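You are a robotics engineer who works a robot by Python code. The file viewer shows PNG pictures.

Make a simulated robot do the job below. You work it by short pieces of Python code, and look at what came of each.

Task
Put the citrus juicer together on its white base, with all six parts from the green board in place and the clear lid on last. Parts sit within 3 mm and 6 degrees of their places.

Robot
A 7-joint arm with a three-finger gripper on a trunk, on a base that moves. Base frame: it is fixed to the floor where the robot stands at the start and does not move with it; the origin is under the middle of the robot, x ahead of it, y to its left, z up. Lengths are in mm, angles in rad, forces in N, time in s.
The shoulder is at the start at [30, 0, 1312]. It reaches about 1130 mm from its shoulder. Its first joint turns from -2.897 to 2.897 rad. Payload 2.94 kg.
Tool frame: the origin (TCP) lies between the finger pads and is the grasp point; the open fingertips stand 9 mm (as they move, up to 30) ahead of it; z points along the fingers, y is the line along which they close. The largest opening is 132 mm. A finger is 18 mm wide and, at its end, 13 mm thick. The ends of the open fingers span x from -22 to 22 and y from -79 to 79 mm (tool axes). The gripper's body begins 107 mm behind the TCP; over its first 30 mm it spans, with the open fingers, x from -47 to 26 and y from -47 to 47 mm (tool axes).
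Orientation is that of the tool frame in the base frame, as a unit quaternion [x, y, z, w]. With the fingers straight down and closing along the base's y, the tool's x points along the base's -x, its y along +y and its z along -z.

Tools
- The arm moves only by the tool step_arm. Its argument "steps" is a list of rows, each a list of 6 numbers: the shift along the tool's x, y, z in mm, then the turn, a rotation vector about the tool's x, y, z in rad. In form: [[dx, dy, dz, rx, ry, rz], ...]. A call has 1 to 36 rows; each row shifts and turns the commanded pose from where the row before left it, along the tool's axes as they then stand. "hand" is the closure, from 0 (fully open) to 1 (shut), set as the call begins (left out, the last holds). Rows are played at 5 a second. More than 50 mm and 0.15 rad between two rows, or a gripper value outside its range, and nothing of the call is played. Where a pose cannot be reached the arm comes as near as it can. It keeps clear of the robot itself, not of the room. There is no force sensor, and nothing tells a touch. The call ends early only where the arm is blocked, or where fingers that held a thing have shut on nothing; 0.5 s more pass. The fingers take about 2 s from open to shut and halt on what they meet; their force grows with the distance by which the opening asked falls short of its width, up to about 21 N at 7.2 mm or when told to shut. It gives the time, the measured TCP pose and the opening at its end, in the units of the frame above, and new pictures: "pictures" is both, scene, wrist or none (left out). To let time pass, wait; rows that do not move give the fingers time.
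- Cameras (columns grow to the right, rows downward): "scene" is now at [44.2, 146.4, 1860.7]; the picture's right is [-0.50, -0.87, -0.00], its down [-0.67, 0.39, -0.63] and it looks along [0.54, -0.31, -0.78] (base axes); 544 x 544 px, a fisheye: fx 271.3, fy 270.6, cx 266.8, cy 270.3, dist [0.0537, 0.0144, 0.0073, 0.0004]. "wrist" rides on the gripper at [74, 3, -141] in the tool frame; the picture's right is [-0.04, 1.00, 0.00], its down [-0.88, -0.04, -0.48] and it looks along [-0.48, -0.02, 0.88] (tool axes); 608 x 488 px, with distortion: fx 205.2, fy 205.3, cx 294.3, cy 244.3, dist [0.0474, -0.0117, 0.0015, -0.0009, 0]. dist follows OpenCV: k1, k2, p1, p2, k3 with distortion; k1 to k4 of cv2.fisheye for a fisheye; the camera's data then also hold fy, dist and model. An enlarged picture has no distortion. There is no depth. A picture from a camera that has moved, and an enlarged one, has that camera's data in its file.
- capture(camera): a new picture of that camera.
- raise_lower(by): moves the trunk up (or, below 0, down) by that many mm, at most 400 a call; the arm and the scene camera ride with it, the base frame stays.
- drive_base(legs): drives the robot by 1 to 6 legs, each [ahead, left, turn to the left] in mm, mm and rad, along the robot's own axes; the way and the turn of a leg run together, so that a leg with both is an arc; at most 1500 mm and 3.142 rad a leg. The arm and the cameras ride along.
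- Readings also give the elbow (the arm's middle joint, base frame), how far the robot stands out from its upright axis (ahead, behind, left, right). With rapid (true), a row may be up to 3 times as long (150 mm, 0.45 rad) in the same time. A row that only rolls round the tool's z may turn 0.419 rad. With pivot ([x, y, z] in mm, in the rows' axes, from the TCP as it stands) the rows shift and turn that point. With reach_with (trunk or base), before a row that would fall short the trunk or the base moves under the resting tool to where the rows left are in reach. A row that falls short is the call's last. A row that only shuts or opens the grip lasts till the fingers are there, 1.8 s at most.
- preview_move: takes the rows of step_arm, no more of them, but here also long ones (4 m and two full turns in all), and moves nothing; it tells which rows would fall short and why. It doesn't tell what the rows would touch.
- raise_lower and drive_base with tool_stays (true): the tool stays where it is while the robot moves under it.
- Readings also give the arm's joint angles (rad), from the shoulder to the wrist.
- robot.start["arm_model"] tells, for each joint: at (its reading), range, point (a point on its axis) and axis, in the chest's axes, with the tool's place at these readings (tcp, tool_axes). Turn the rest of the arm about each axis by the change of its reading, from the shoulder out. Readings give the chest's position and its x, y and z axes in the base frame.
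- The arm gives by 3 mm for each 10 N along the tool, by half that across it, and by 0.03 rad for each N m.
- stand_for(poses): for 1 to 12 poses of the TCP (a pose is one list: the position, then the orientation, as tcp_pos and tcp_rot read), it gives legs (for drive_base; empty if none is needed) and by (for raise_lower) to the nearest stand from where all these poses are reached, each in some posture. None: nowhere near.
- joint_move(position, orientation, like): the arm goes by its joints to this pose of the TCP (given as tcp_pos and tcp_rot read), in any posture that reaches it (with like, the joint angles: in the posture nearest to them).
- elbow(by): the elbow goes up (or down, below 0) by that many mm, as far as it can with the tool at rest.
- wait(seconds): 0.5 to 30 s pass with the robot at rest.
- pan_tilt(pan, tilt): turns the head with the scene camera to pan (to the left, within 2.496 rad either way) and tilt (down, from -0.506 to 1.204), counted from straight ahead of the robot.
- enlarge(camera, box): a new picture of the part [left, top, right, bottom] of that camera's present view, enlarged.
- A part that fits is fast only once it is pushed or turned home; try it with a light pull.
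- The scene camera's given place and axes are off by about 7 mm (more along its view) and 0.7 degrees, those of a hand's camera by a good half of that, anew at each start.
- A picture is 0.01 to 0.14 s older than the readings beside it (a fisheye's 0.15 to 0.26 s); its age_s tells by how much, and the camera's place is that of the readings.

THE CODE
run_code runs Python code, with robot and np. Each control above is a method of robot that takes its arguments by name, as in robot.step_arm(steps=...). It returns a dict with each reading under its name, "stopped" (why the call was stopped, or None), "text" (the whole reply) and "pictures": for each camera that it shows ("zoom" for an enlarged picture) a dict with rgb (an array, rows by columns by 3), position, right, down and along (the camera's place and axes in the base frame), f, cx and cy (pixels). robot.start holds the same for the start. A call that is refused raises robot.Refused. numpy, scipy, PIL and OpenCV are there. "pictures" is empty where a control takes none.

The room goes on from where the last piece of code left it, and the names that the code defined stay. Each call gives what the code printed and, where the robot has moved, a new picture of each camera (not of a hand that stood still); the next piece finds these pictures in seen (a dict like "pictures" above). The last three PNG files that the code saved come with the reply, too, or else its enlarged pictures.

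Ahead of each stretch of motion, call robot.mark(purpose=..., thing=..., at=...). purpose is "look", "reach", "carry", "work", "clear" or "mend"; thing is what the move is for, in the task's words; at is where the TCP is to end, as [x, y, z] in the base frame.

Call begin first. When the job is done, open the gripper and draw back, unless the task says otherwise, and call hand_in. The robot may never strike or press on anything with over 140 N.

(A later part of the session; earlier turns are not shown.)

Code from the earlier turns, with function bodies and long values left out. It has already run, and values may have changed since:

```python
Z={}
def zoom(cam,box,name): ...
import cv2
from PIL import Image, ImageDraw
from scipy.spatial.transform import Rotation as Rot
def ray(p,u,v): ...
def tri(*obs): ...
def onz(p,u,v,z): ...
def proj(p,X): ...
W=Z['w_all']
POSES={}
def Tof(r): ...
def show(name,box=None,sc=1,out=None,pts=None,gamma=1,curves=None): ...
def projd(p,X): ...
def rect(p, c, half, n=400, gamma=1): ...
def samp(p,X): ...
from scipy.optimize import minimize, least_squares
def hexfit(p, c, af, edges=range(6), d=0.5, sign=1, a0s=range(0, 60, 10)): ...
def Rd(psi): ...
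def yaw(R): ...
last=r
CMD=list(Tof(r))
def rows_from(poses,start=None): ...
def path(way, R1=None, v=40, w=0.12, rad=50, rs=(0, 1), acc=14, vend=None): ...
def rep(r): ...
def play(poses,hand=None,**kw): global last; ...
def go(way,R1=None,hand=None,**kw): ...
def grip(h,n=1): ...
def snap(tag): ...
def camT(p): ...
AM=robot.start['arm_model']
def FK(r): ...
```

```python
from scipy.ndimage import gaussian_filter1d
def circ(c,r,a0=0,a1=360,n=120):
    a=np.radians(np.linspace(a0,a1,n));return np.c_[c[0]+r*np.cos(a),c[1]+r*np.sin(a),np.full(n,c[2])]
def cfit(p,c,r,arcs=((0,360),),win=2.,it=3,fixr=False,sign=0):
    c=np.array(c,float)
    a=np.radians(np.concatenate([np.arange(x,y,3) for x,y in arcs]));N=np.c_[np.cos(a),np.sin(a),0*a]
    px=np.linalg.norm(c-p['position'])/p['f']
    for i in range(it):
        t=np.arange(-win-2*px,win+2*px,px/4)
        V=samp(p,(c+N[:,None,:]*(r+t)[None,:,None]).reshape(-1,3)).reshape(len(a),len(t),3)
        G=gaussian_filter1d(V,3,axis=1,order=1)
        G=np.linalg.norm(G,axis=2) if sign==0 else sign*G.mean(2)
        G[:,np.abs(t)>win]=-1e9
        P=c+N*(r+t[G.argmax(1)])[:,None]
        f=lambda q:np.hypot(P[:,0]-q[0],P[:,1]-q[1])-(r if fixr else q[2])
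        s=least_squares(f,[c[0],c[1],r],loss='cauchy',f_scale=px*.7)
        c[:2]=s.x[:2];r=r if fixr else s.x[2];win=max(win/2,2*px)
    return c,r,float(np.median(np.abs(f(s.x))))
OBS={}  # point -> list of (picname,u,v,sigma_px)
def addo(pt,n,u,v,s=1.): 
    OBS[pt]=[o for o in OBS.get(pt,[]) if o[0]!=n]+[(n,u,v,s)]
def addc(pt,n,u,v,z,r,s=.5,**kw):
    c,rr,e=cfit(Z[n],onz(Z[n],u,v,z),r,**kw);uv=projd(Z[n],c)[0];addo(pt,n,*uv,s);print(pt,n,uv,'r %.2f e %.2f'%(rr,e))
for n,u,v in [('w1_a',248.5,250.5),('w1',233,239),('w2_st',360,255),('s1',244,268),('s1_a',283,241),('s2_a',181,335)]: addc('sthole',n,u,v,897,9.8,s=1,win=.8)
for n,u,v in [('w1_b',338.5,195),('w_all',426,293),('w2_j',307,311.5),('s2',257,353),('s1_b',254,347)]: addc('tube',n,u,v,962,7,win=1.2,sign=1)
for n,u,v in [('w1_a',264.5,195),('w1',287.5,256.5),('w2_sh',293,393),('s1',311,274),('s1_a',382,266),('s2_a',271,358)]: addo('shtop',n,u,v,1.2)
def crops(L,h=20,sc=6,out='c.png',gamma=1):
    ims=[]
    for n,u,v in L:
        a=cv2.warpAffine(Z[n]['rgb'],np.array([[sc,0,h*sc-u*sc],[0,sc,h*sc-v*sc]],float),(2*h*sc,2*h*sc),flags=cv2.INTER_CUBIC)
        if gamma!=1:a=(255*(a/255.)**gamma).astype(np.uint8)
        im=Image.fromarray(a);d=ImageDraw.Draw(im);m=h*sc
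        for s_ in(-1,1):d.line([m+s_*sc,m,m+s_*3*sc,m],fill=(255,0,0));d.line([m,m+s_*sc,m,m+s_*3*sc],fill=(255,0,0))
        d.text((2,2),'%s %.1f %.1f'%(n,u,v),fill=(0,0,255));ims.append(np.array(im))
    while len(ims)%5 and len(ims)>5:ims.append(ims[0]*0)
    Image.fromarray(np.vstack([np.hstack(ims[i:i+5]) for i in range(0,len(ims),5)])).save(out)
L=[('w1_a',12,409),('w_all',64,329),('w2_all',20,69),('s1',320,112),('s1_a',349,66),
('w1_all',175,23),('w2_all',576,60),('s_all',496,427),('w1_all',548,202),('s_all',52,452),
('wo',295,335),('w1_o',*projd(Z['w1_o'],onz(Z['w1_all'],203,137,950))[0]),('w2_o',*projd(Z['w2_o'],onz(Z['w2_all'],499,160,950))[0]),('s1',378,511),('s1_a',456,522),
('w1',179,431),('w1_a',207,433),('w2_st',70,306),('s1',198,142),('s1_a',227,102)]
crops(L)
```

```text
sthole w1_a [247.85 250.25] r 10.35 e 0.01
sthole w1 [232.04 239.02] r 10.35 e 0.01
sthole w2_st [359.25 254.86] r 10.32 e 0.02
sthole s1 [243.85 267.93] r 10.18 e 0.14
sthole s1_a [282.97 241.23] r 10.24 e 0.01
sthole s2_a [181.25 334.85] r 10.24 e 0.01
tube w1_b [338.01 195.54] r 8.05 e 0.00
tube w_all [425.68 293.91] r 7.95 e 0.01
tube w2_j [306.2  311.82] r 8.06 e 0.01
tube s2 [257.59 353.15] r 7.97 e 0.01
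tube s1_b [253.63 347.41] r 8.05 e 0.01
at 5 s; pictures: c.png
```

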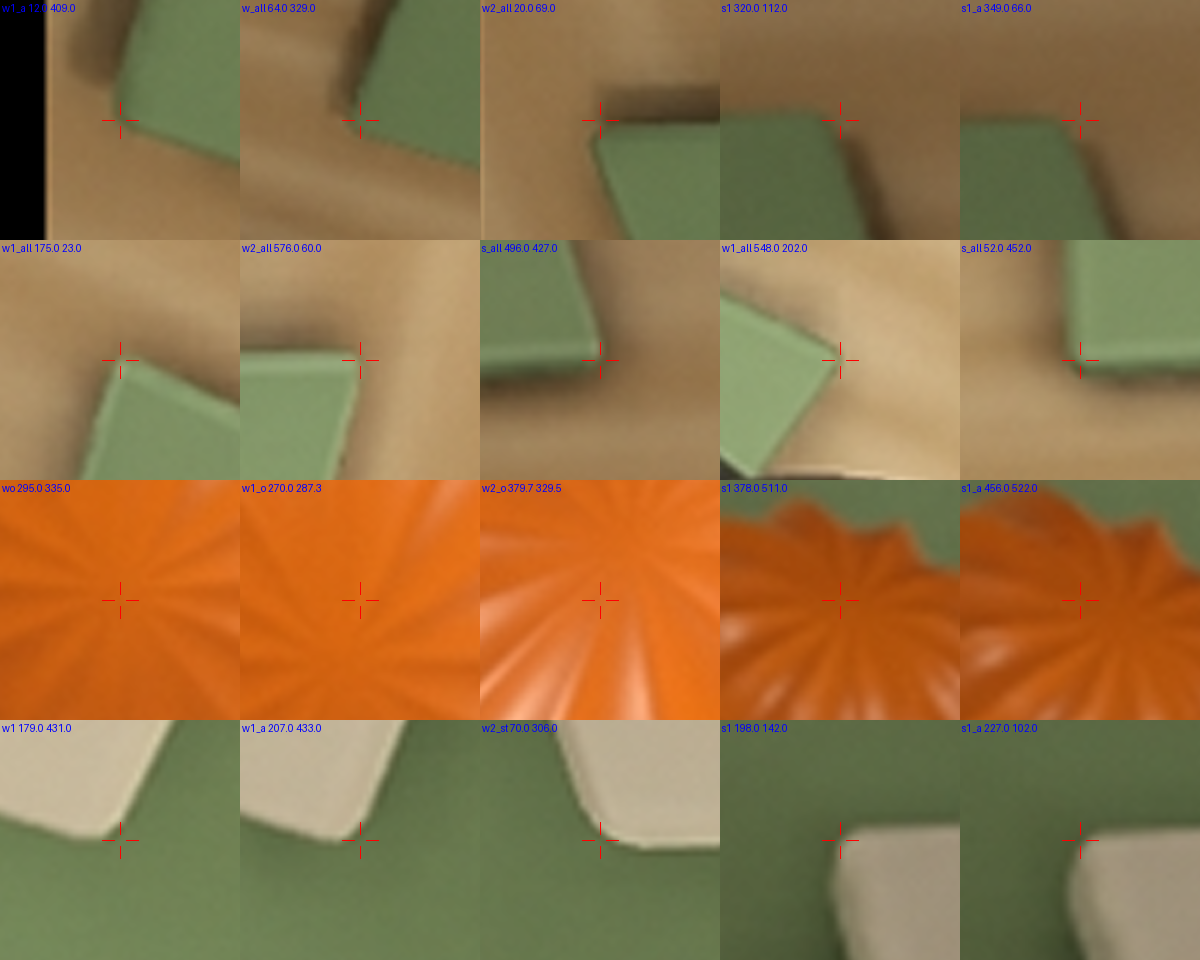

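```python
for o in [('w1_a',11.3,409.3),('w_all',62.8,330.3),('w2_all',18.5,72.5),('s1',317.5,110.3),('s1_a',346,65.3)]:addo('bFR',*o,1.)
for o in [('w1_all',175,26),('w2_all',575.3,62),('s_all',496,424)]:addo('bNR',*o,1.)
for o in [('w1_all',548,202.3),('s_all',50.5,450.5)]:addo('bNL',*o,1.)
for o in [('wo',293.5,334),('w1_o',266,298),('w2_o',383,321),('s1',380,511.5),('s1_a',463,525)]:addo('otop',*o,1.5)
for o in [('w1',177,430),('w1_a',205,432),('w2_st',71,304),('s1',198.5,141),('s1_a',227.5,102)]:addo('tabc',*o,2)
for n,u,v in [('w1_b',256,437),('w_all',368,437),('s2',173,108),('s1_b',148,76)]: addc('knob',n,u,v,980,14,s=1.5,win=1.5,arcs=((-110,110),))
for n,uv in [('sb',(266,237)),('s1_base',(267,215)),('s2_base',(265,215))]:
    q,_=hexfit(Z[n],onz(Z[n],*uv,955),11);addo('socket',n,*projd(Z[n],[q[0],q[1],955])[0],.5);print(q)
def posetag(n):
    for t in POSES:
        for c in 'ws':
            if c+'_'+t in Z and np.allclose(Z[c+'_'+t]['position'],Z[n]['position']) and np.allclose(Z[c+'_'+t]['along'],Z[n]['along']): return c,t
    raise KeyError(n)
RV=lambda v:Rot.from_rotvec(np.array(v)/1000).as_matrix()
HE0=(RV([-381,-399,1576.7]),np.array([74,3,-141.]))
def BA(verbose=True,sp=.6,sr=2.):
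    tags={n:posetag(n) for L in OBS.values() for n,*_ in L}
    ps=sorted(set(tags.values()));pts=[k for k in OBS if len(OBS[k])>1]
    X0=np.array([tri(*[(Z[n],u,v) for n,u,v,s in OBS[k]])[0] for k in pts])
    base={ct:(Tof(POSES[ct[1]]) if ct[0]=='w' else camT(Z['s_'+ct[1]])) for ct in ps}
    und={}
    for k in pts:
        for n,u,v,s in OBS[k]:
            d=ray(Z[n],u,v)[1];d=np.linalg.solve(np.c_[Z[n]['right'],Z[n]['down'],Z[n]['along']],d);und[k,n]=d[:2]/d[2]
    def cams(x):
        C={};T={}
        for i,ct in enumerate(ps):
            e=x[12+6*i:18+6*i];R,p=base[ct];R=RV(e[:3])@R;p=p+e[3:];T[ct]=(R,p)
            C[ct]=(R@HE0[0]@RV(x[:3]),p+R@(HE0[1]+x[3:6])) if ct[0]=='w' else (R@RV(x[6:9]),p+R@x[9:12])
        return C,T
    def f(x):
        C,_=cams(x);X=x[12+6*len(ps):].reshape(-1,3);res=[]
        for k,P in zip(pts,X):
            for n,u,v,s in OBS[k]:
                R,p=C[tags[n]];q=R.T@(P-p);res+=list((q[:2]/q[2]-und[k,n])*Z[n]['f']/s)
        res+=list(x[:12]/np.array([6,6,6,3,3,4,10,10,10,6,6,9.]))
        for i,ct in enumerate(ps):res+=list(x[12+6*i:18+6*i]/(np.array([sr]*3+[sp]*3) if ct[0]=='w' else np.array([2]*3+[1.]*3)))
        return np.array(res)
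    s=least_squares(f,np.r_[np.zeros(12+6*len(ps)),X0.ravel()]);x=s.x;sd=np.sqrt(np.diag(np.linalg.inv(s.jac.T@s.jac)))
    global CAM,TT,PT,XB
    CAM,TT=cams(x);PT=dict(zip(pts,x[12+6*len(ps):].reshape(-1,3)));XB=x
    if verbose:
        print('cost',2*s.cost,'dof',len(s.fun)-len(x));print('HE',x[:6],sd[:6]);print('SC',x[6:12],sd[6:12])
        for i,ct in enumerate(ps):print(ct,x[12+6*i:18+6*i])
        j=0
        for i,k in enumerate(pts):
            m=len(OBS[k]);print(k,PT[k],sd[12+6*len(ps)+3*i:][:3],np.round(np.linalg.norm(s.fun[j:j+2*m].reshape(-1,2),axis=1),1));j+=2*m
def cal(n):
    ct=posetag(n);p=dict(Z[n])
    if ct in CAM:R,c=CAM[ct]
    elif ct[0]=='w':
        R,c=Tof(POSES[ct[1]]);R,c=R@HE0[0]@RV(XB[:3]),c+R@(HE0[1]+XB[3:6])
    else:
        R,c=camT(p);R,c=R@RV(XB[6:9]),c+R@XB[9:12]
    p.update(right=R[:,0],down=R[:,1],along=R[:,2],position=c);return p
def intool(n):
    p=dict(Z[n]);R=HE0[0]@RV(XB[:3]);p.update(right=R[:,0],down=R[:,1],along=R[:,2],position=HE0[1]+XB[3:6]);return p
BA()
```

```text
knob w1_b [255.28 440.65] r 13.82 e 0.16
knob w_all [368.31 439.87] r 13.75 e 0.19
knob s2 [172.66 107.38] r 13.56 e 0.14
knob s1_b [147.93  75.7 ] r 13.55 e 0.13
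[855.21 -19.21  10.6   10.19]
[855.47 -19.14  10.73  12.06]
[857.68 -16.99  10.68  12.95]
cost 21.562203089895817 dof 58
HE [ 1.84  2.89 -7.65  1.04  5.99 -0.17] [2.73 2.94 3.76 1.51 1.48 3.63]
SC [ 6.33 -6.7  -6.06  0.1   1.25 -0.58] [3.31 3.78 3.9  3.67 3.66 4.67]
('s', 'p0') [-0.49  0.61 -0.19 -0.45 -0.03 -0.11]
('s', 'p1') [ 0.53 -0.9   1.61  0.85 -0.04 -0.41]
('s', 'p2') [-0.12  0.04 -1.07 -0.43  0.09  0.51]
('w', 'p0') [ 0.15  0.29 -0.53  0.02  0.4  -0.08]
('w', 'p1') [-0.25  0.65  0.78  0.16 -0.24  0.05]
('w', 'p2') [ 0.56 -0.69  0.45 -0.17 -0.16  0.04]
sthole [ 640.26 -508.13  892.48] [1.48 1.47 4.62] [0.4 0.4 0.3 0.2 0.2 0. ]
tube [ 619.51 -271.64  959.51] [1.07 1.03 4.16] [0.3 0.3 0.2 0.1 0.3]
shtop [ 551.73 -465.86  999.  ] [1.18 1.21 4.06] [1.1 0.8 0.3 0.6 0.8 1. ]
bFR [ 733.21 -642.08  887.16] [2.67 2.56 5.67] [0.4 0.8 0.5 0.5 0.5]
bNR [ 339.49 -450.76  890.19] [1.48 1.52 4.28] [0.5 0.1 0.6]
bNL [520.68 -74.35 888.84] [1.68 1.6  4.74] [0.6 0.5]
otop [ 428.88 -427.83  947.73] [1.15 1.18 4.04] [0.5 0.4 0.1 0.6 0.5]
tabc [ 735.57 -540.74  905.85] [2.23 1.81 5.02] [0.6 0.2 0.4 0.1 0.1]
knob [ 794.87 -318.84  979.8 ] [2.18 1.57 4.64] [0.2 0.1 0.5 0.3]
socket [880.54 -17.81 936.88] [5.4  2.53 7.52] [0.  0.4 0.4]
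at 5 s; pictures: none, as the robot has not moved
```

```python
zoom('wrist',[222,195,352,300],'w2_f2')
show('w2_f2',sc=2,gamma=.7)
```

```text
w2_f2 {'f': 954.2, 'cx': 337.1, 'cy': 228.7}
at 5 s; pictures: v_w2_f2.png
```

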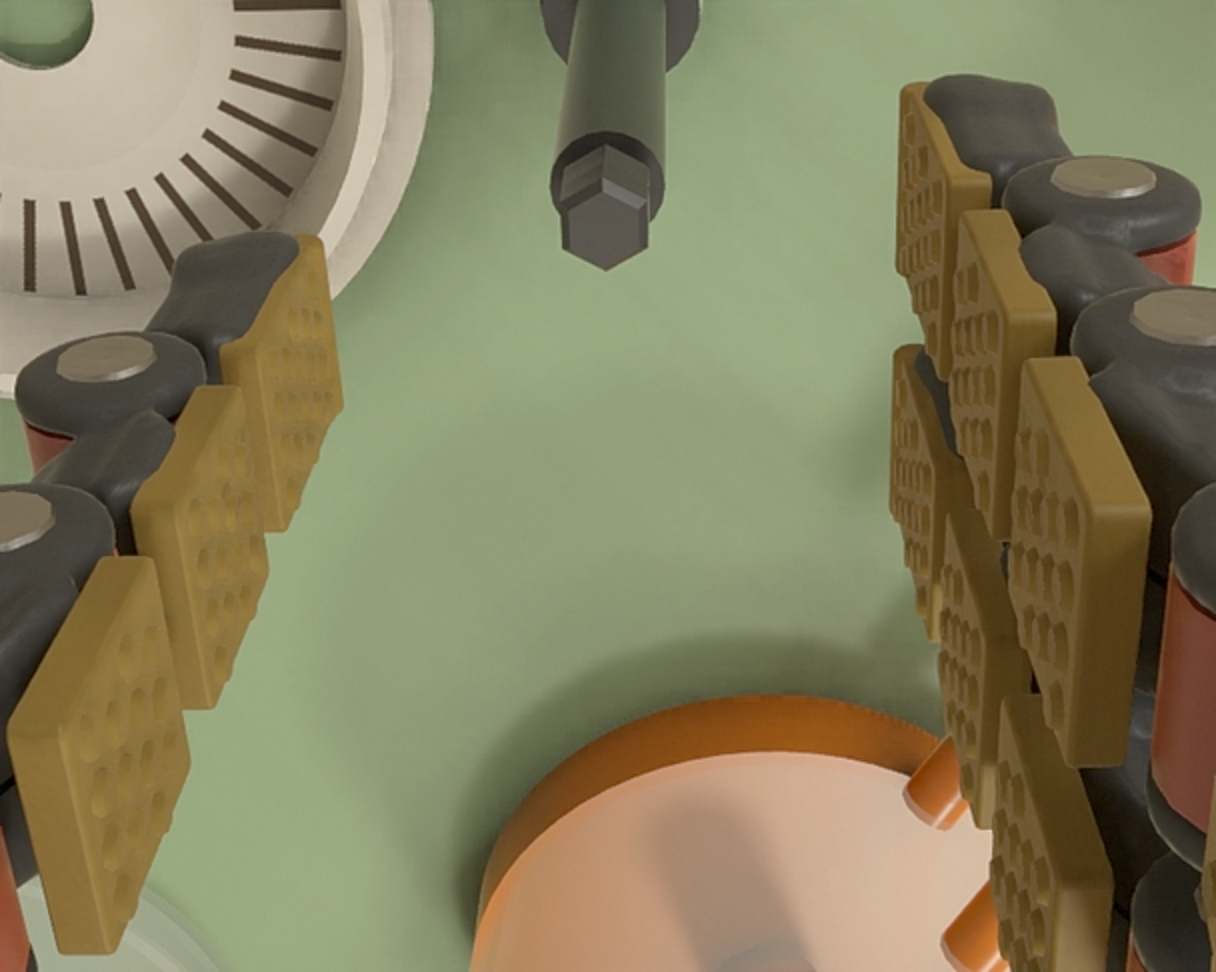

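```python
def onp(p,u,v,ax,val):
    o,d=ray(p,u,v);return o+d*(val-o[ax])/d[ax]
p=intool('w2_f2')
FP=[((323,238),9,-1),((343,408),-9,-1),((899,88),22,1),((896,270),4,1),((893,349),-4,1),((890,510),-22,1)]
for (u,v),x,s in FP: print(x,onp(p,u/2-.25,v/2-.25,0,x),onp(p,u/2-.25,v/2-.25,1,s*26.55))
for (u,v),x in [((243,350),9),((242,389),9),((173,515),9),((153,560),9),((60,738),9),((951,183),22),((961,212),22),((1007,315),22),((1026,360),22),((1090,510),22)]: print(x,onp(p,u/2-.25,v/2-.25,0,x))
R,pp=TT['w','p2'];print(R.T@(PT['shtop']-pp))
```

```text
9 [  9.   -26.97  27.98] [  9.77 -26.55  26.01]
-9 [ -9.   -27.16  27.9 ] [ -7.59 -26.55  25.07]
22 [22.   27.2  27.36] [23.91 26.55 21.31]
4 [ 4.   27.35 27.78] [ 7.08 26.55 20.46]
-4 [-4.   27.16 27.14] [-1.37 26.55 21.53]
-22 [-22.    27.21  27.1 ] [-18.51  26.55  21.04]
9 [  9.   -29.55   3.09]
9 [  9.   -28.12  -4.37]
9 [  9.   -28.94 -24.46]
9 [  9.   -28.87 -30.57]
9 [  9.   -29.46 -50.57]
22 [22.   28.78  2.32]
22 [22.   28.74 -4.06]
22 [ 22.    29.32 -23.39]
22 [ 22.    29.46 -30.48]
22 [ 22.    29.89 -49.82]
[-5.94 -2.18 65.23]
at 5 s; pictures: none, as the robot has not moved
```

```python
def axz(p,c,xy):
    # height at which the sight line through c passes the vertical axis xy
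    o=p['position'];d=c-o;t=((np.array(xy[:2])-o[:2])@d[:2])/(d[:2]@d[:2]);return o+t*d,t
p=cal('w2_sh');sh=PT['shtop']
cv=[]
for nm,uv,z,r_,arcs in [('collar',(308,168),905,13,((140,360),)),('shoulder',(295,349),989,7,((140,350),))]:
    c,rr,e=cfit(p,onz(p,*uv,z),r_,arcs=arcs,win=.7);X,t=axz(p,c,sh);print(nm,X,rr*t,e);cv.append(projd(p,circ(c,rr)))
q,f_=hexfit(p,sh,8.2,d=.2,sign=0);print(q,f_)
cv.append(projd(p,circ([q[0],q[1],sh[2]],q[2]/np.sqrt(3),q[3],q[3]+360,7)))
show('w2_sh',(180,30,430,460),2.2,curves=cv,gamma=.6)
def multi(names,c,r,**kw):
    ob=[];fit=[]
    for n in names:
        p=cal(n);cc,rr,e=cfit(p,c,r,**kw);ob.append((p,*projd(p,cc)[0]));fit.append((p,cc,rr))
    X,e=tri(*ob);return X,e,[round(rr*np.linalg.norm(X-p['position'])/np.linalg.norm(cc-p['position']),2) for p,cc,rr in fit]
p=cal('w2_st');st=PT['sthole'];cv=[]
for nm,z,r_,arcs in [('rim out',916,61,((-20,60),(170,340))),('flange',903,66,((150,320),))]:
    cv.append(projd(p,circ([st[0],st[1],z],r_)))
show('w2_st',sc=1.7,curves=cv)
p=cal('w2_j');tb=PT['tube'];cv=[projd(p,circ([tb[0],tb[1],z],r_)) for z,r_ in [(975,63),(905,62),(888,62)]]
show('w2_j',sc=1.7,curves=cv)
```

```text
collar [ 551.86 -465.95  902.99] 12.639875597128054 0.03961152521576761
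shoulder [ 551.89 -465.96  983.9 ] 7.066587652234546 0.028034562442739386
[ 551.77 -465.94    8.55    3.92] -36.63745514573357
at 5 s; pictures: v_w2_sh.png, v_w2_st.png, v_w2_j.png
```

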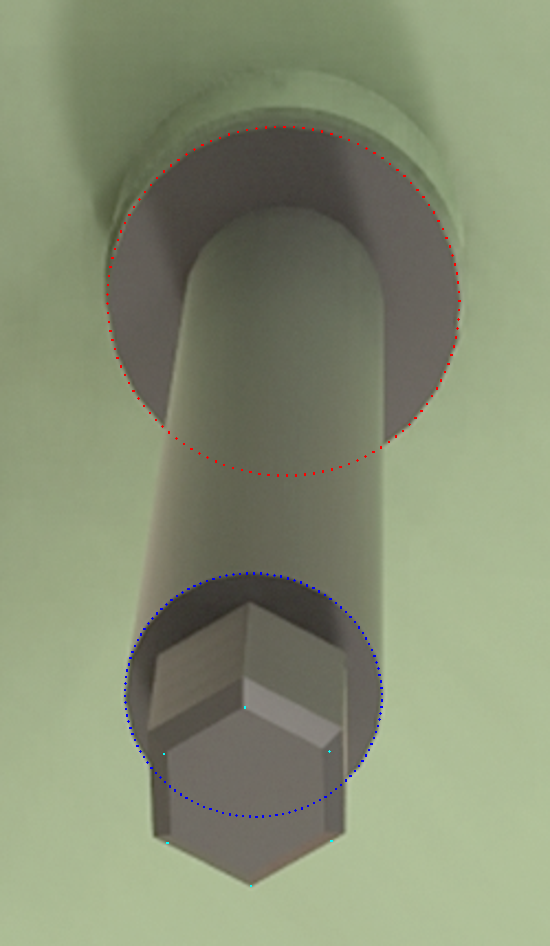

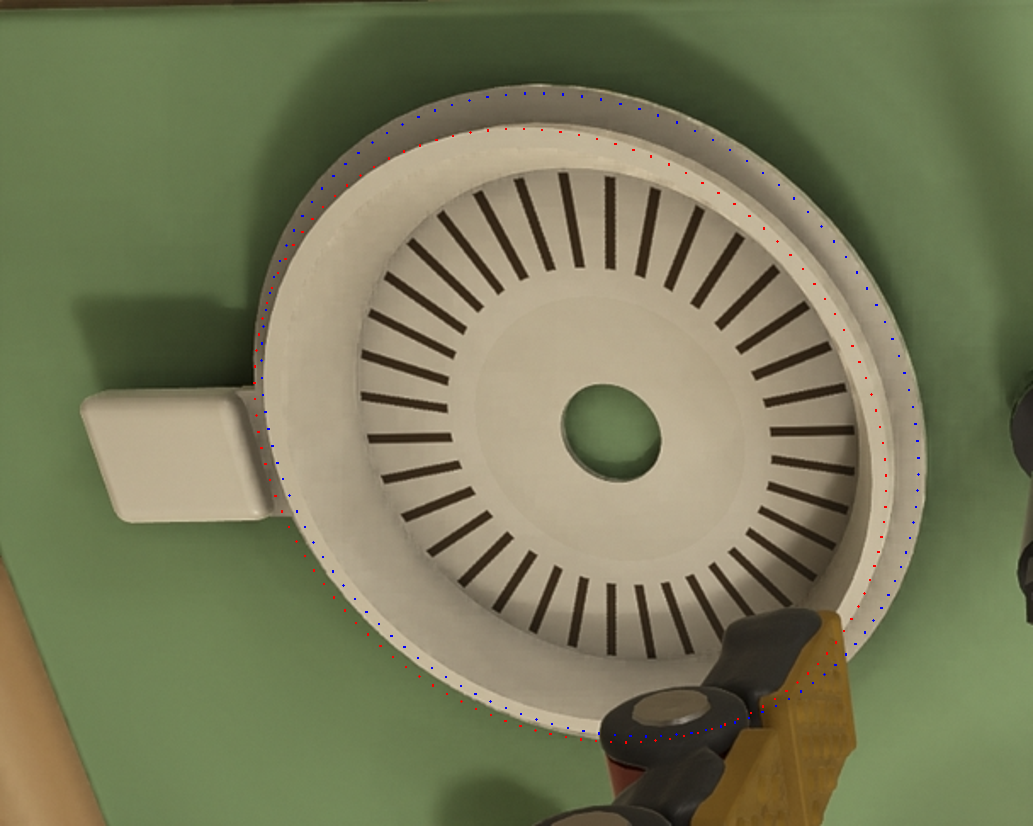

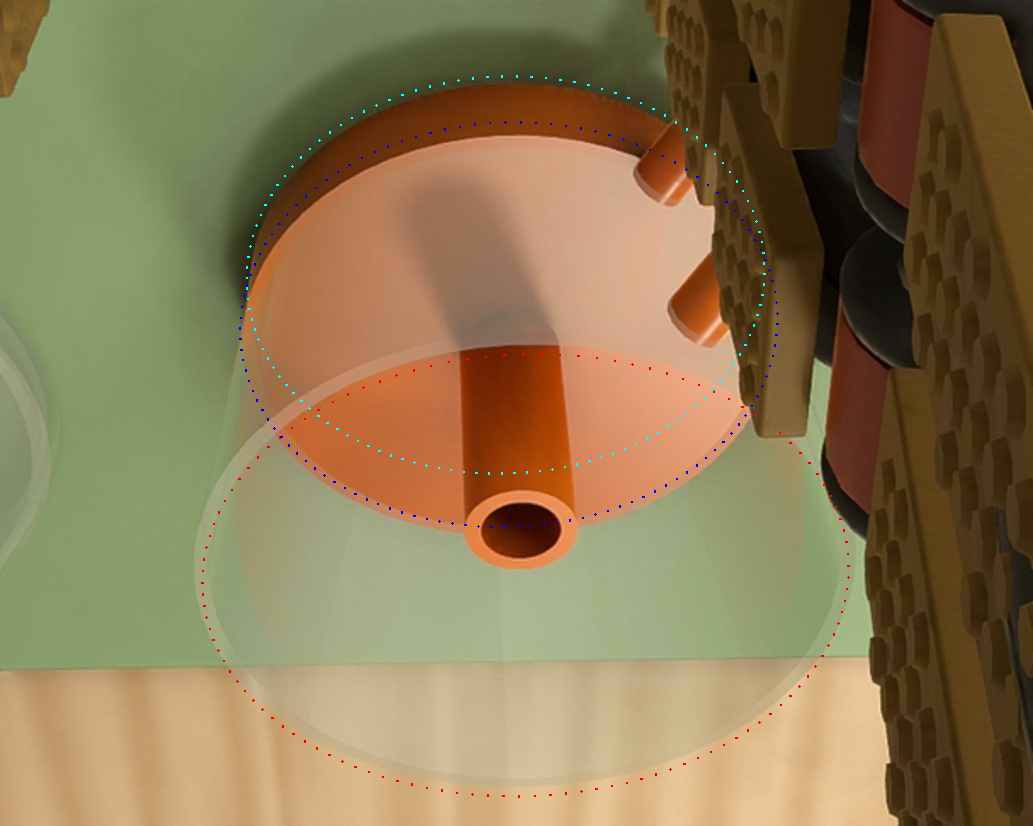

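```python
def bias(T=None):
    R,p=T or Tof(last);return CMD[0]@R.T, CMD[1]-p
bR,bp=bias(TT['w','p2'])
Rt=Rd(65);pt=np.array([551.8,-465.9,977])-Rt[:,1]*0.5
robot.mark(purpose='reach',thing='drive shaft (black spindle)',at=list(pt))
go([pt+bp+[0,0,50],pt+bp],bR@Rt,hand=0.75,v=25,rs=(0,.6))
snap('p3')
zoom('wrist',[130,110,290,240],'w3_st')
zoom('wrist',[360,90,450,180],'w3_o')
zoom('wrist',[235,200,345,340],'w3_sh')
```

```text
t 7.1 stop None tcp [ 552.8 -465.   978.8] cmd [ 551.62 -466.55  977.76] yaw 65.09 z-axis [   -3.     1. -1000.] rot err mrad [4.1 8.7 3.7] w 33.2 j [0.925, 0.606, 0.513, 1.379, 0.0, 0.641, -2.059]
w3_st {'f': 780.0, 'cx': 616.0, 'cy': 502.6}
w3_o {'f': 1134.2, 'cx': -295.0, 'cy': 834.5}
w3_sh {'f': 719.3, 'cx': 318.6, 'cy': 155.0}
at 7 s; pictures: scene, wrist, 040_zoom.png, 041_zoom.png, 042_zoom.png
```

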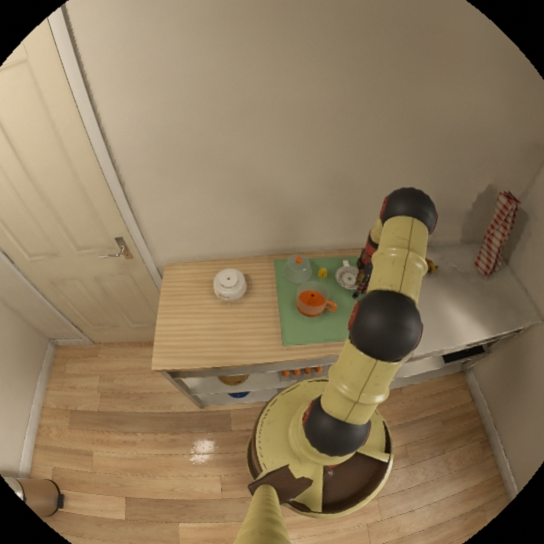

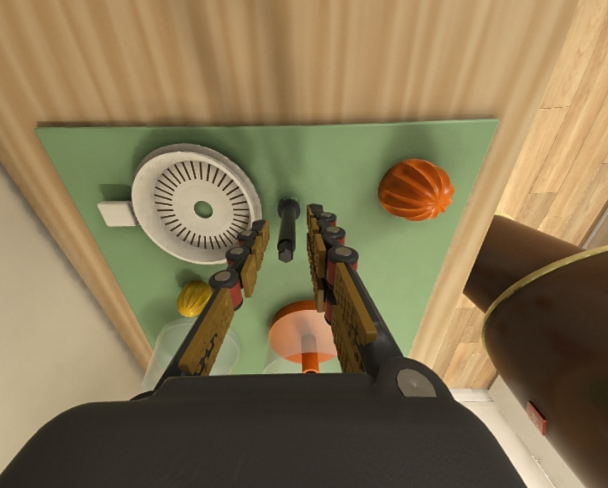

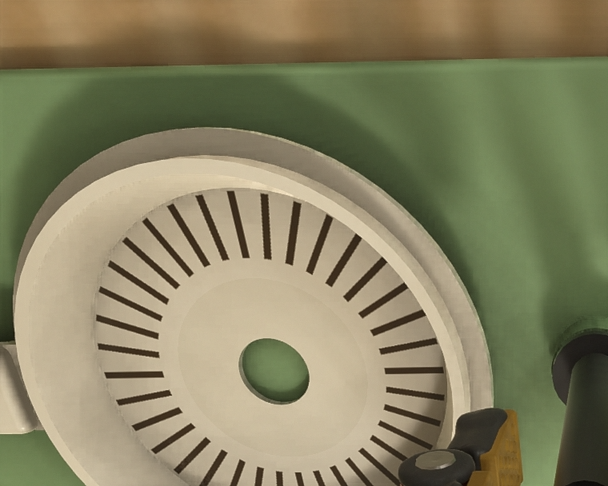

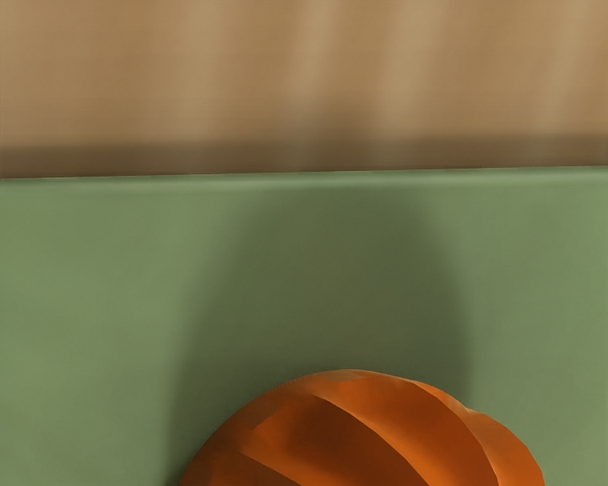

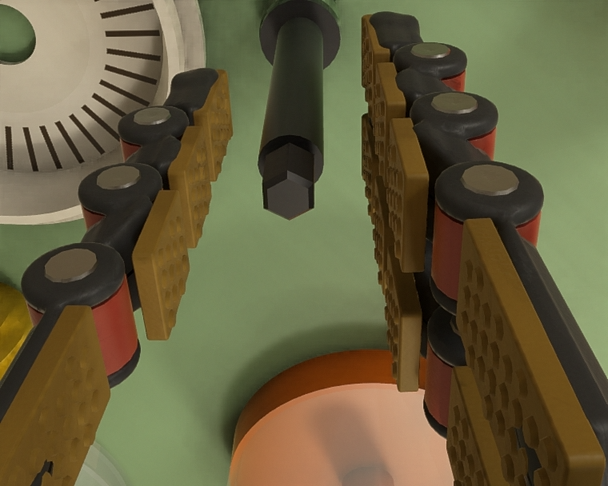

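```python
zoom('wrist',[370,150,465,228],'w3_o')
zoom('wrist',[25,110,110,170],'w3_c1')
zoom('wrist',[450,100,530,160],'w3_c2')
zoom('wrist',[165,270,225,325],'w3_y')
zoom('wrist',[88,135,270,275],'w3_st2')
zoom('wrist',[250,192,325,268],'w3_sh2')
addc('sthole','w3_st',274,371,892.5,10.4,s=1,win=.8)
p=cal('w3_sh2');c=onz(cal('w3_sh'),288,199,999)
q,f_=hexfit(p,c,8.3,d=.15,sign=0);print(q,f_)
L=[('w3_sh2',*projd(p,[q[0],q[1],999])[0])]+[(n,*projd(cal(n),PT[k])[0]) for n,k in [('w3_o','otop'),('w3_c1','bFR'),('w3_c2','bNR'),('w3_st2','tabc')]]
crops(L,h=40,sc=3,gamma=.7)
show('w3_sh2',gamma=.6,sc=1.5,pts=projd(p,circ([q[0],q[1],999],q[2]/np.sqrt(3),q[3],q[3]+360,7)));show('w3_y')
```

```text
w3_o {'f': 1294.5, 'cx': -458.0, 'cy': 587.8}
w3_c1 {'f': 1569.4, 'cx': 1963.4, 'cy': 1011.8}
w3_c2 {'f': 1642.7, 'cx': -1208.8, 'cy': 1129.7}
w3_y {'f': 1834.6, 'cx': 1176.7, 'cy': -224.5}
w3_st2 {'f': 712.9, 'cx': 691.1, 'cy': 377.7}
w3_sh2 {'f': 1315.6, 'cx': 347.0, 'cy': 334.4}
sthole w3_st [273.65 371.75] r 10.47 e 0.00
[ 552.65 -465.19    8.28    4.89] -30.066370407826508
at 7 s; pictures: c.png, v_w3_sh2.png, v_w3_y.png
```

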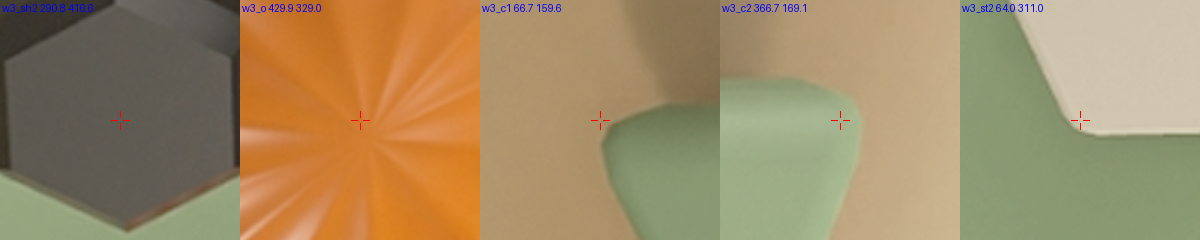

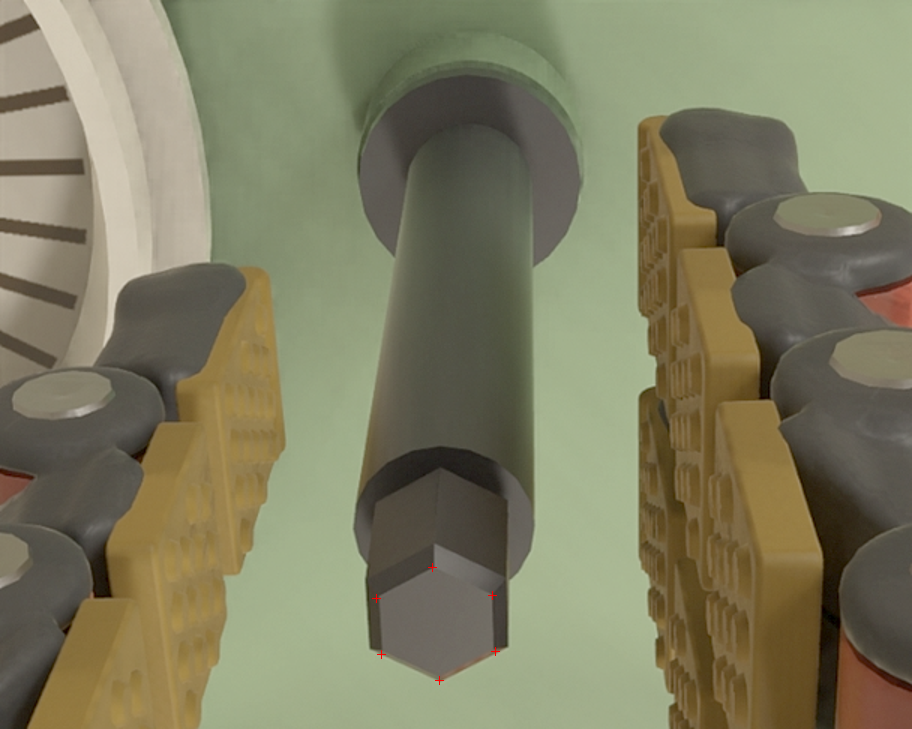

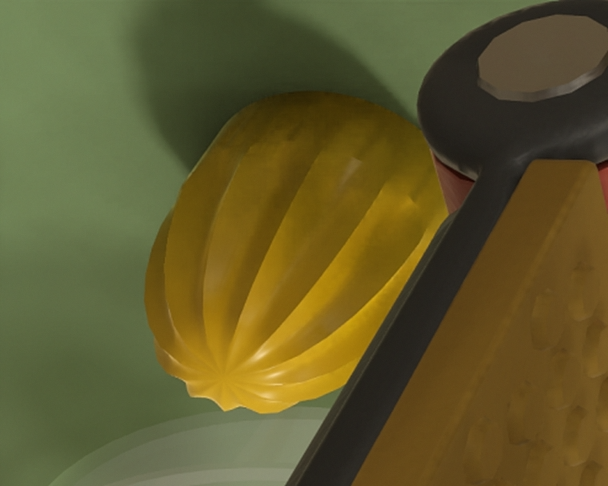

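```python
addo('shtop','w3_sh2',291.3,415.6,1.2);addo('otop','w3_o',431.5,335.5,1.5);addo('bFR','w3_c1',66,165,3);addo('bNR','w3_c2',374,171,3);addo('tabc','w3_st2',64.5,314.5,2)
addo('shtop','w2_sh',293.2,391.5,1.2)
addc('collar','w2_sh',308,168,903,12.6,arcs=((140,360),),win=.7,s=.7)
addc('collar','w3_sh2',313,122,903,12.6,arcs=((140,360),),win=1,s=.7)
for o in [('w3_y',222,377),('w1',473,450),('w1_a',462,439)]:addo('ytop',*o,2)
BA()
R,pp=TT['w','p3'];print(R.T@(PT['shtop']-pp),R.T@(PT['collar']-pp))
```

```text
collar w2_sh [308.58 168.14] r 12.68 e 0.04
collar w3_sh2 [312.61 122.02] r 12.67 e 0.04
cost 28.01492484930872 dof 74
HE [ 1.92  2.38 -8.15  0.73  6.55 -0.32] [2.17 2.66 3.66 1.35 1.33 3.61]
SC [ 6.24 -6.4  -6.5  -0.06  1.15  0.33] [2.97 3.56 3.79 3.52 3.53 4.26]
('s', 'p0') [-0.5   0.53 -0.13 -0.41 -0.03 -0.1 ]
('s', 'p1') [ 0.52 -0.85  1.59  0.83 -0.04 -0.43]
('s', 'p2') [-0.11  0.09 -1.1  -0.44  0.09  0.51]
('w', 'p0') [ 0.34  0.33 -0.72  0.13  0.42 -0.09]
('w', 'p1') [-0.05  0.69  0.91  0.06 -0.27  0.08]
('w', 'p2') [0.75 0.24 0.68 0.12 0.05 0.3 ]
('w', 'p3') [-0.37 -1.41 -0.17 -0.31 -0.21 -0.28]
sthole [ 639.88 -507.54  893.48] [1.33 1.28 4.05] [0.5 0.3 0.1 0.1 0.2 0.  0.2]
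tube [ 619.17 -271.41  960.29] [0.93 0.91 3.83] [0.4 0.1 0.1 0.1 0.3]
shtop [ 551.58 -465.42  999.68] [1.08 1.07 3.78] [0.9 0.7 0.6 0.8 1.  0.3 0.3]
bFR [ 732.6  -641.09  888.42] [2.28 2.05 4.62] [0.5 0.9 0.5 0.5 0.5 0. ]
bNR [ 339.57 -450.48  891.3 ] [1.25 1.32 3.89] [0.7 0.4 0.5 0.2]
bNL [520.44 -74.49 889.67] [1.57 1.35 4.42] [0.6 0.5]
otop [ 428.92 -427.38  948.63] [1.   1.05 3.78] [0.7 0.3 0.1 0.5 0.5 0.2]
tabc [ 734.76 -539.81  907.2 ] [1.92 1.56 4.29] [0.3 0.2 0.7 0.1 0.1 0.5]
knob [ 794.27 -318.49  980.53] [1.96 1.49 4.19] [0.2 0.2 0.5 0.3]
socket [879.65 -17.92 937.63] [5.23 2.27 7.19] [0.  0.4 0.4]
collar [ 551.47 -465.78  905.56] [1.21 1.42 4.96] [0.1 0.1]
ytop [ 725.61 -412.09  928.88] [1.7  1.36 4.03] [0.2 1.4 1.3]
[  0.58   0.76 -21.16] [ 0.92  0.59 72.96]
at 7 s; pictures: none, as the robot has not moved
```

```python
grip(1.0)
snap('p4')
zoom('wrist',[250,192,325,268],'w4_sh');show('w4_sh',gamma=.6,sc=1.5)
```

```text
t 8.3 stop None tcp [ 553.  -464.9  978.4] cmd [ 551.62 -466.55  977.76] yaw 65.09 z-axis [    6.    -1. -1000.] rot err mrad [2.2 0.4 3.7] w 13.0 j [0.927, 0.602, 0.515, 1.384, 0.005, 0.63, -2.065]
w4_sh {'f': 1315.6, 'cx': 347.0, 'cy': 334.4}
at 8 s; pictures: scene, wrist, v_w4_sh.png
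```

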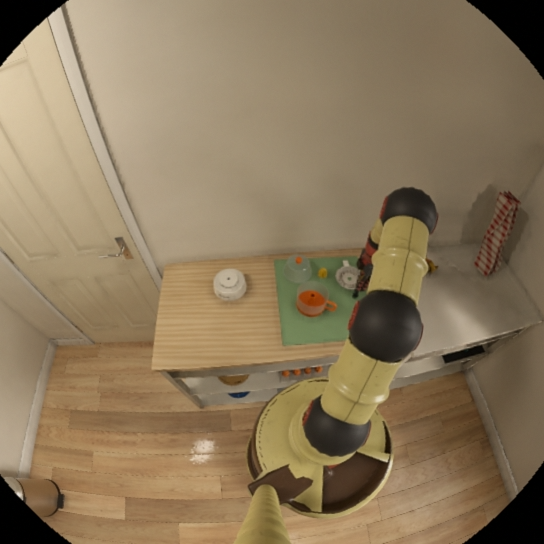

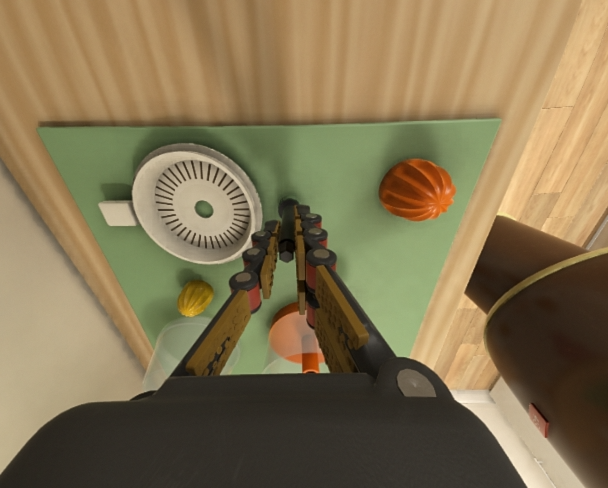

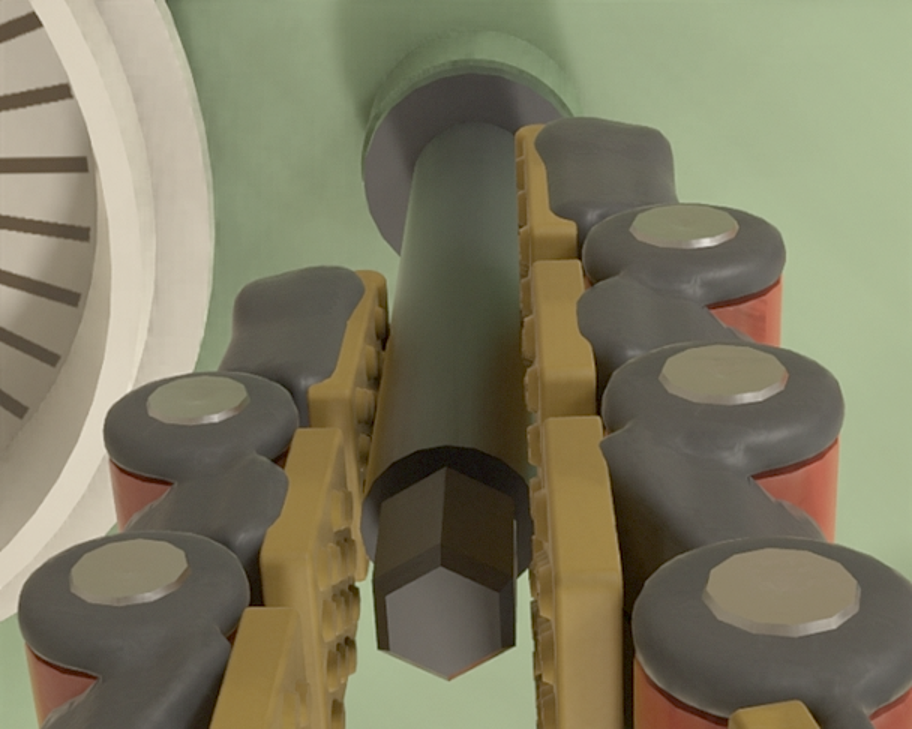

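```python
bR=RV([-3,-5,-3]);bp=np.array([-1,-1,0.])
robot.mark(purpose='carry',thing='drive shaft (black spindle)',at=[880,-18,1014])
p0=CMD[1].copy()
go([p0+[0,0,150],[840,-70,1125],np.array([878,-18,1088])+bp],bR@Rd(72.3),rad=[90,40],rs=(.15,.95),v=45)
snap('p5')
zoom('scene',[335,270,380,315],'s5_hold')
zoom('scene',[195,232,267,304],'s5_base')
zoom('wrist',[220,130,360,270],'w5_b')
```

```text
t 13.2 stop None tcp [ 877.7  -15.3 1087.3] cmd [ 877.  -19. 1088.] yaw 72.43 z-axis [    1.    -4. -1000.] rot err mrad [-1.4  4.3  5.3] w 13.0 j [0.082, 0.642, 0.372, 1.196, -0.002, 0.927, -1.34]
s5_hold {'f': 2029.4, 'cx': -436.3, 'cy': 95.3}
s5_base {'f': 1995.8, 'cx': 542.0, 'cy': 289.3}
w5_b {'f': 719.7, 'cx': 318.5, 'cy': 396.2}
at 13 s; pictures: scene, wrist, 058_zoom.png, 059_zoom.png, 060_zoom.png
```

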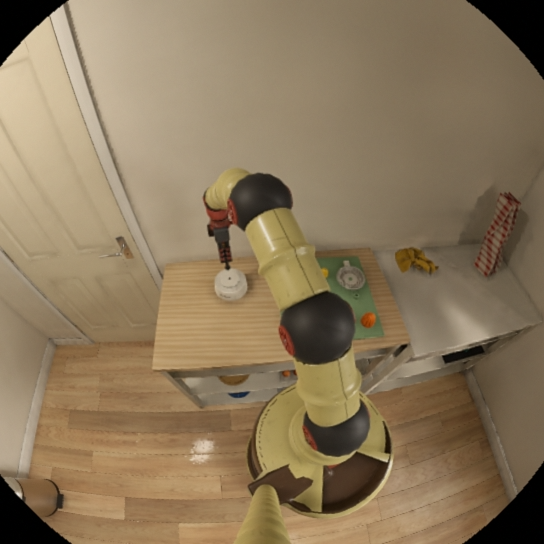

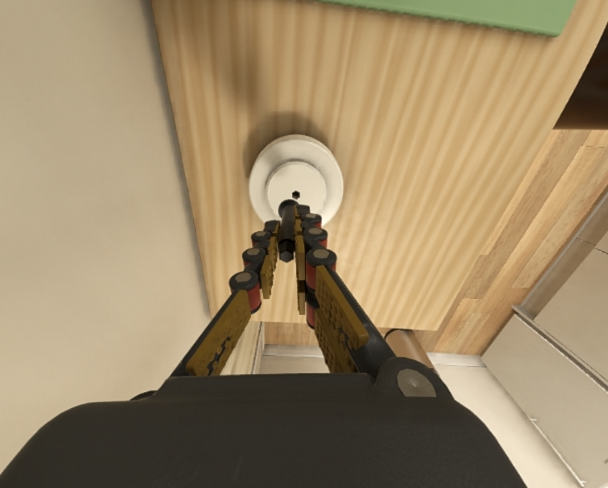

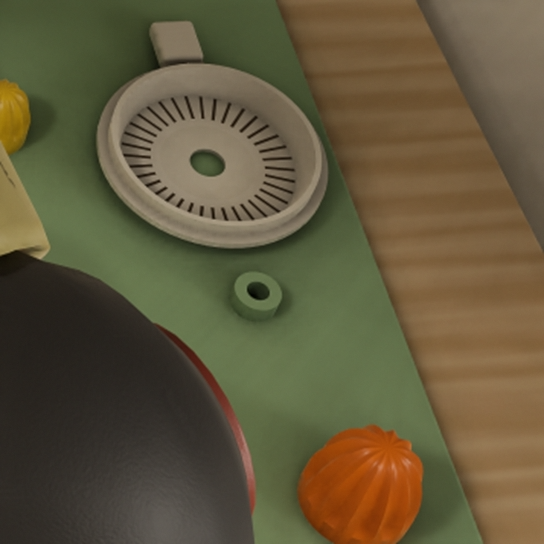

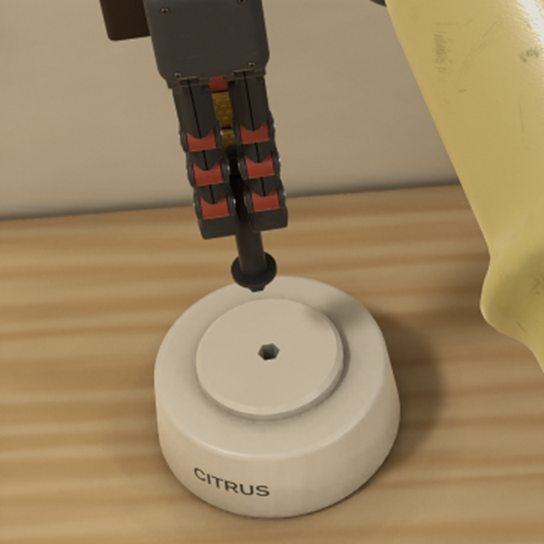

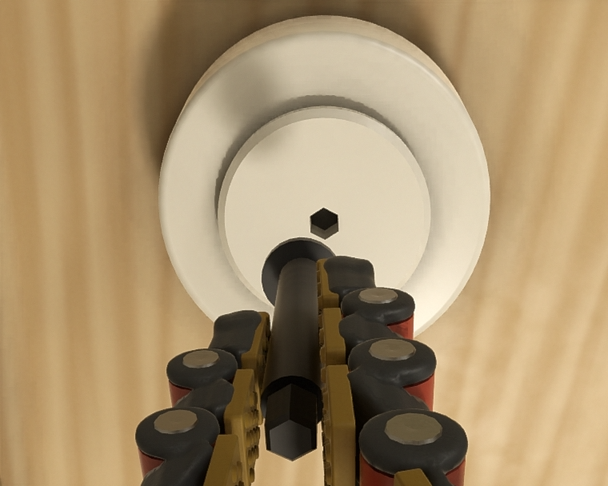

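```python
zoom('wrist',[250,185,325,268],'w5_sh')
zoom('wrist',[270,175,320,215],'w5_so')
zoom('wrist',[520,10,590,60],'w5_c')
p=cal('w5_so');q,_=hexfit(p,onz(cal('w5_b'),324,223,945),11,d=.2);print('w',q);addo('socket','w5_so',*projd(p,[q[0],q[1],945])[0],.5)
p=cal('s5_base');q,_=hexfit(p,onz(p,268,352,945),11);print('s',q);addo('socket','s5_base',*projd(p,[q[0],q[1],945])[0],.5)
addc('sthole','s5_hold',207,163,893.5,10.3,s=1,win=.8);addo('otop','s5_hold',389,445,2.5)
BA(sp=.5,sr=3.5)
R,pp=TT['w','p5'];print(R.T@(PT['socket']-pp))
# shaft in the tool frame
for n in('w3_sh2','w4_sh','w5_sh'):
    p=intool(n)
    q,_=hexfit(p,[.6,1,-21.1],8.3,d=.15,sign=0);c,rr,e=cfit(p,[.9,.8,73],12.55,arcs=((-110,20),),win=1,fixr=True);print(n,q,c,rr,e)
show('w5_sh',gamma=.6,sc=1.5,curves=[projd(p,circ(c,rr)),projd(p,circ([q[0],q[1],-21.1],q[2]/np.sqrt(3),q[3],q[3]+360,7))])
show('s5_base',(200,200,330,380),5,gamma=.6,curves=[projd(cal('s5_base'),circ(c,rr)@R.T+pp)])
show('w5_so')
```

```text
w5_sh {'f': 1205.4, 'cx': 343.4, 'cy': 347.1}
w5_so {'f': 2498.1, 'cx': 295.3, 'cy': 841.0}
w5_c {'f': 1723.3, 'cx': -1819.9, 'cy': 1950.6}
w [869.78 -13.36  11.24  13.34]
s [874.08 -16.06  10.88  12.56]
sthole s5_hold [207.16 162.35] r 10.27 e 0.01
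cost 32.51573266895069 dof 82
HE [  1.1    3.91 -10.36   0.56   5.74  -0.37] [2.71 2.92 3.55 1.18 1.28 3.58]
SC [ 6.63 -9.49 -8.57  2.92  2.05 -0.78] [3.11 3.23 3.66 3.3  3.61 3.18]
('s', 'p0') [-0.02 -0.11 -0.51 -0.77 -0.05  0.45]
('s', 'p1') [ 0.28 -0.65  2.05  1.19 -0.1  -0.87]
('s', 'p2') [-0.31  0.34 -0.58 -0.29 -0.04  0.21]
('s', 'p5') [-0.02  0.15 -0.46 -0.22  0.15  0.18]
('w', 'p0') [ 0.73  0.68 -0.44  0.1   0.25 -0.07]
('w', 'p1') [ 0.43  1.1   1.71  0.01 -0.15  0.12]
('w', 'p2') [ 1.05 -0.48  1.47  0.13  0.07  0.27]
('w', 'p3') [-0.18 -2.42  0.37 -0.27 -0.07 -0.3 ]
('w', 'p5') [-0.66 -0.32  0.03  0.05 -0.1  -0.02]
sthole [ 640.85 -506.97  893.5 ] [1.24 1.22 3.76] [0.5 0.2 0.1 0.1 0.1 0.3 0.1 0.4]
tube [ 619.24 -270.9   960.6 ] [0.93 0.91 3.66] [0.3 0.  0.2 0.7 0.9]
shtop [ 552.27 -465.25  999.75] [1.06 1.01 3.63] [0.9 0.6 0.6 0.7 0.8 0.2 0.2]
bFR [ 734.14 -640.3   888.34] [1.96 1.78 4.3 ] [0.4 0.9 0.6 0.4 0.5 0.1]
bNR [ 340.21 -450.85  891.05] [1.22 1.35 3.67] [0.7 0.4 0.6 0.2]
bNL [520.13 -73.99 889.63] [1.61 1.14 4.15] [0.7 0.6]
otop [ 429.54 -427.57  948.65] [1.01 1.06 3.6 ] [0.6 0.3 0.2 0.3 0.3 0.2 0.7]
tabc [ 735.86 -538.95  907.31] [1.71 1.43 4.03] [0.2 0.2 0.6 0.1 0.1 0.4]
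knob [ 794.57 -317.42  980.88] [1.64 1.42 4.03] [0.2 0.2 0.2 0.1]
socket [870.18 -14.27 948.94] [1.37 1.21 4.77] [0.7 0.9 0.1 0.  0.2]
collar [ 552.24 -465.52  905.65] [1.25 1.42 4.94] [0.1 0.1]
ytop [ 726.23 -411.26  929.18] [1.61 1.33 3.86] [0.2 1.3 1.4]
[  0.59   7.91 138.32]
w3_sh2 [0.55 1.   8.42 1.73] [ 0.47 -0.   73.  ] 12.55 0.05970908602743741
w4_sh [ 0.08  0.69  8.35 60.28] [ 0.65  0.58 73.  ] 12.55 0.05452854366975046
w5_sh [ 1.16  0.74 10.13 60.61] [ 1.46  0.77 73.  ] 12.55 0.04603668583427911
at 13 s; pictures: v_w5_sh.png, v_s5_base.png, v_w5_so.png
```

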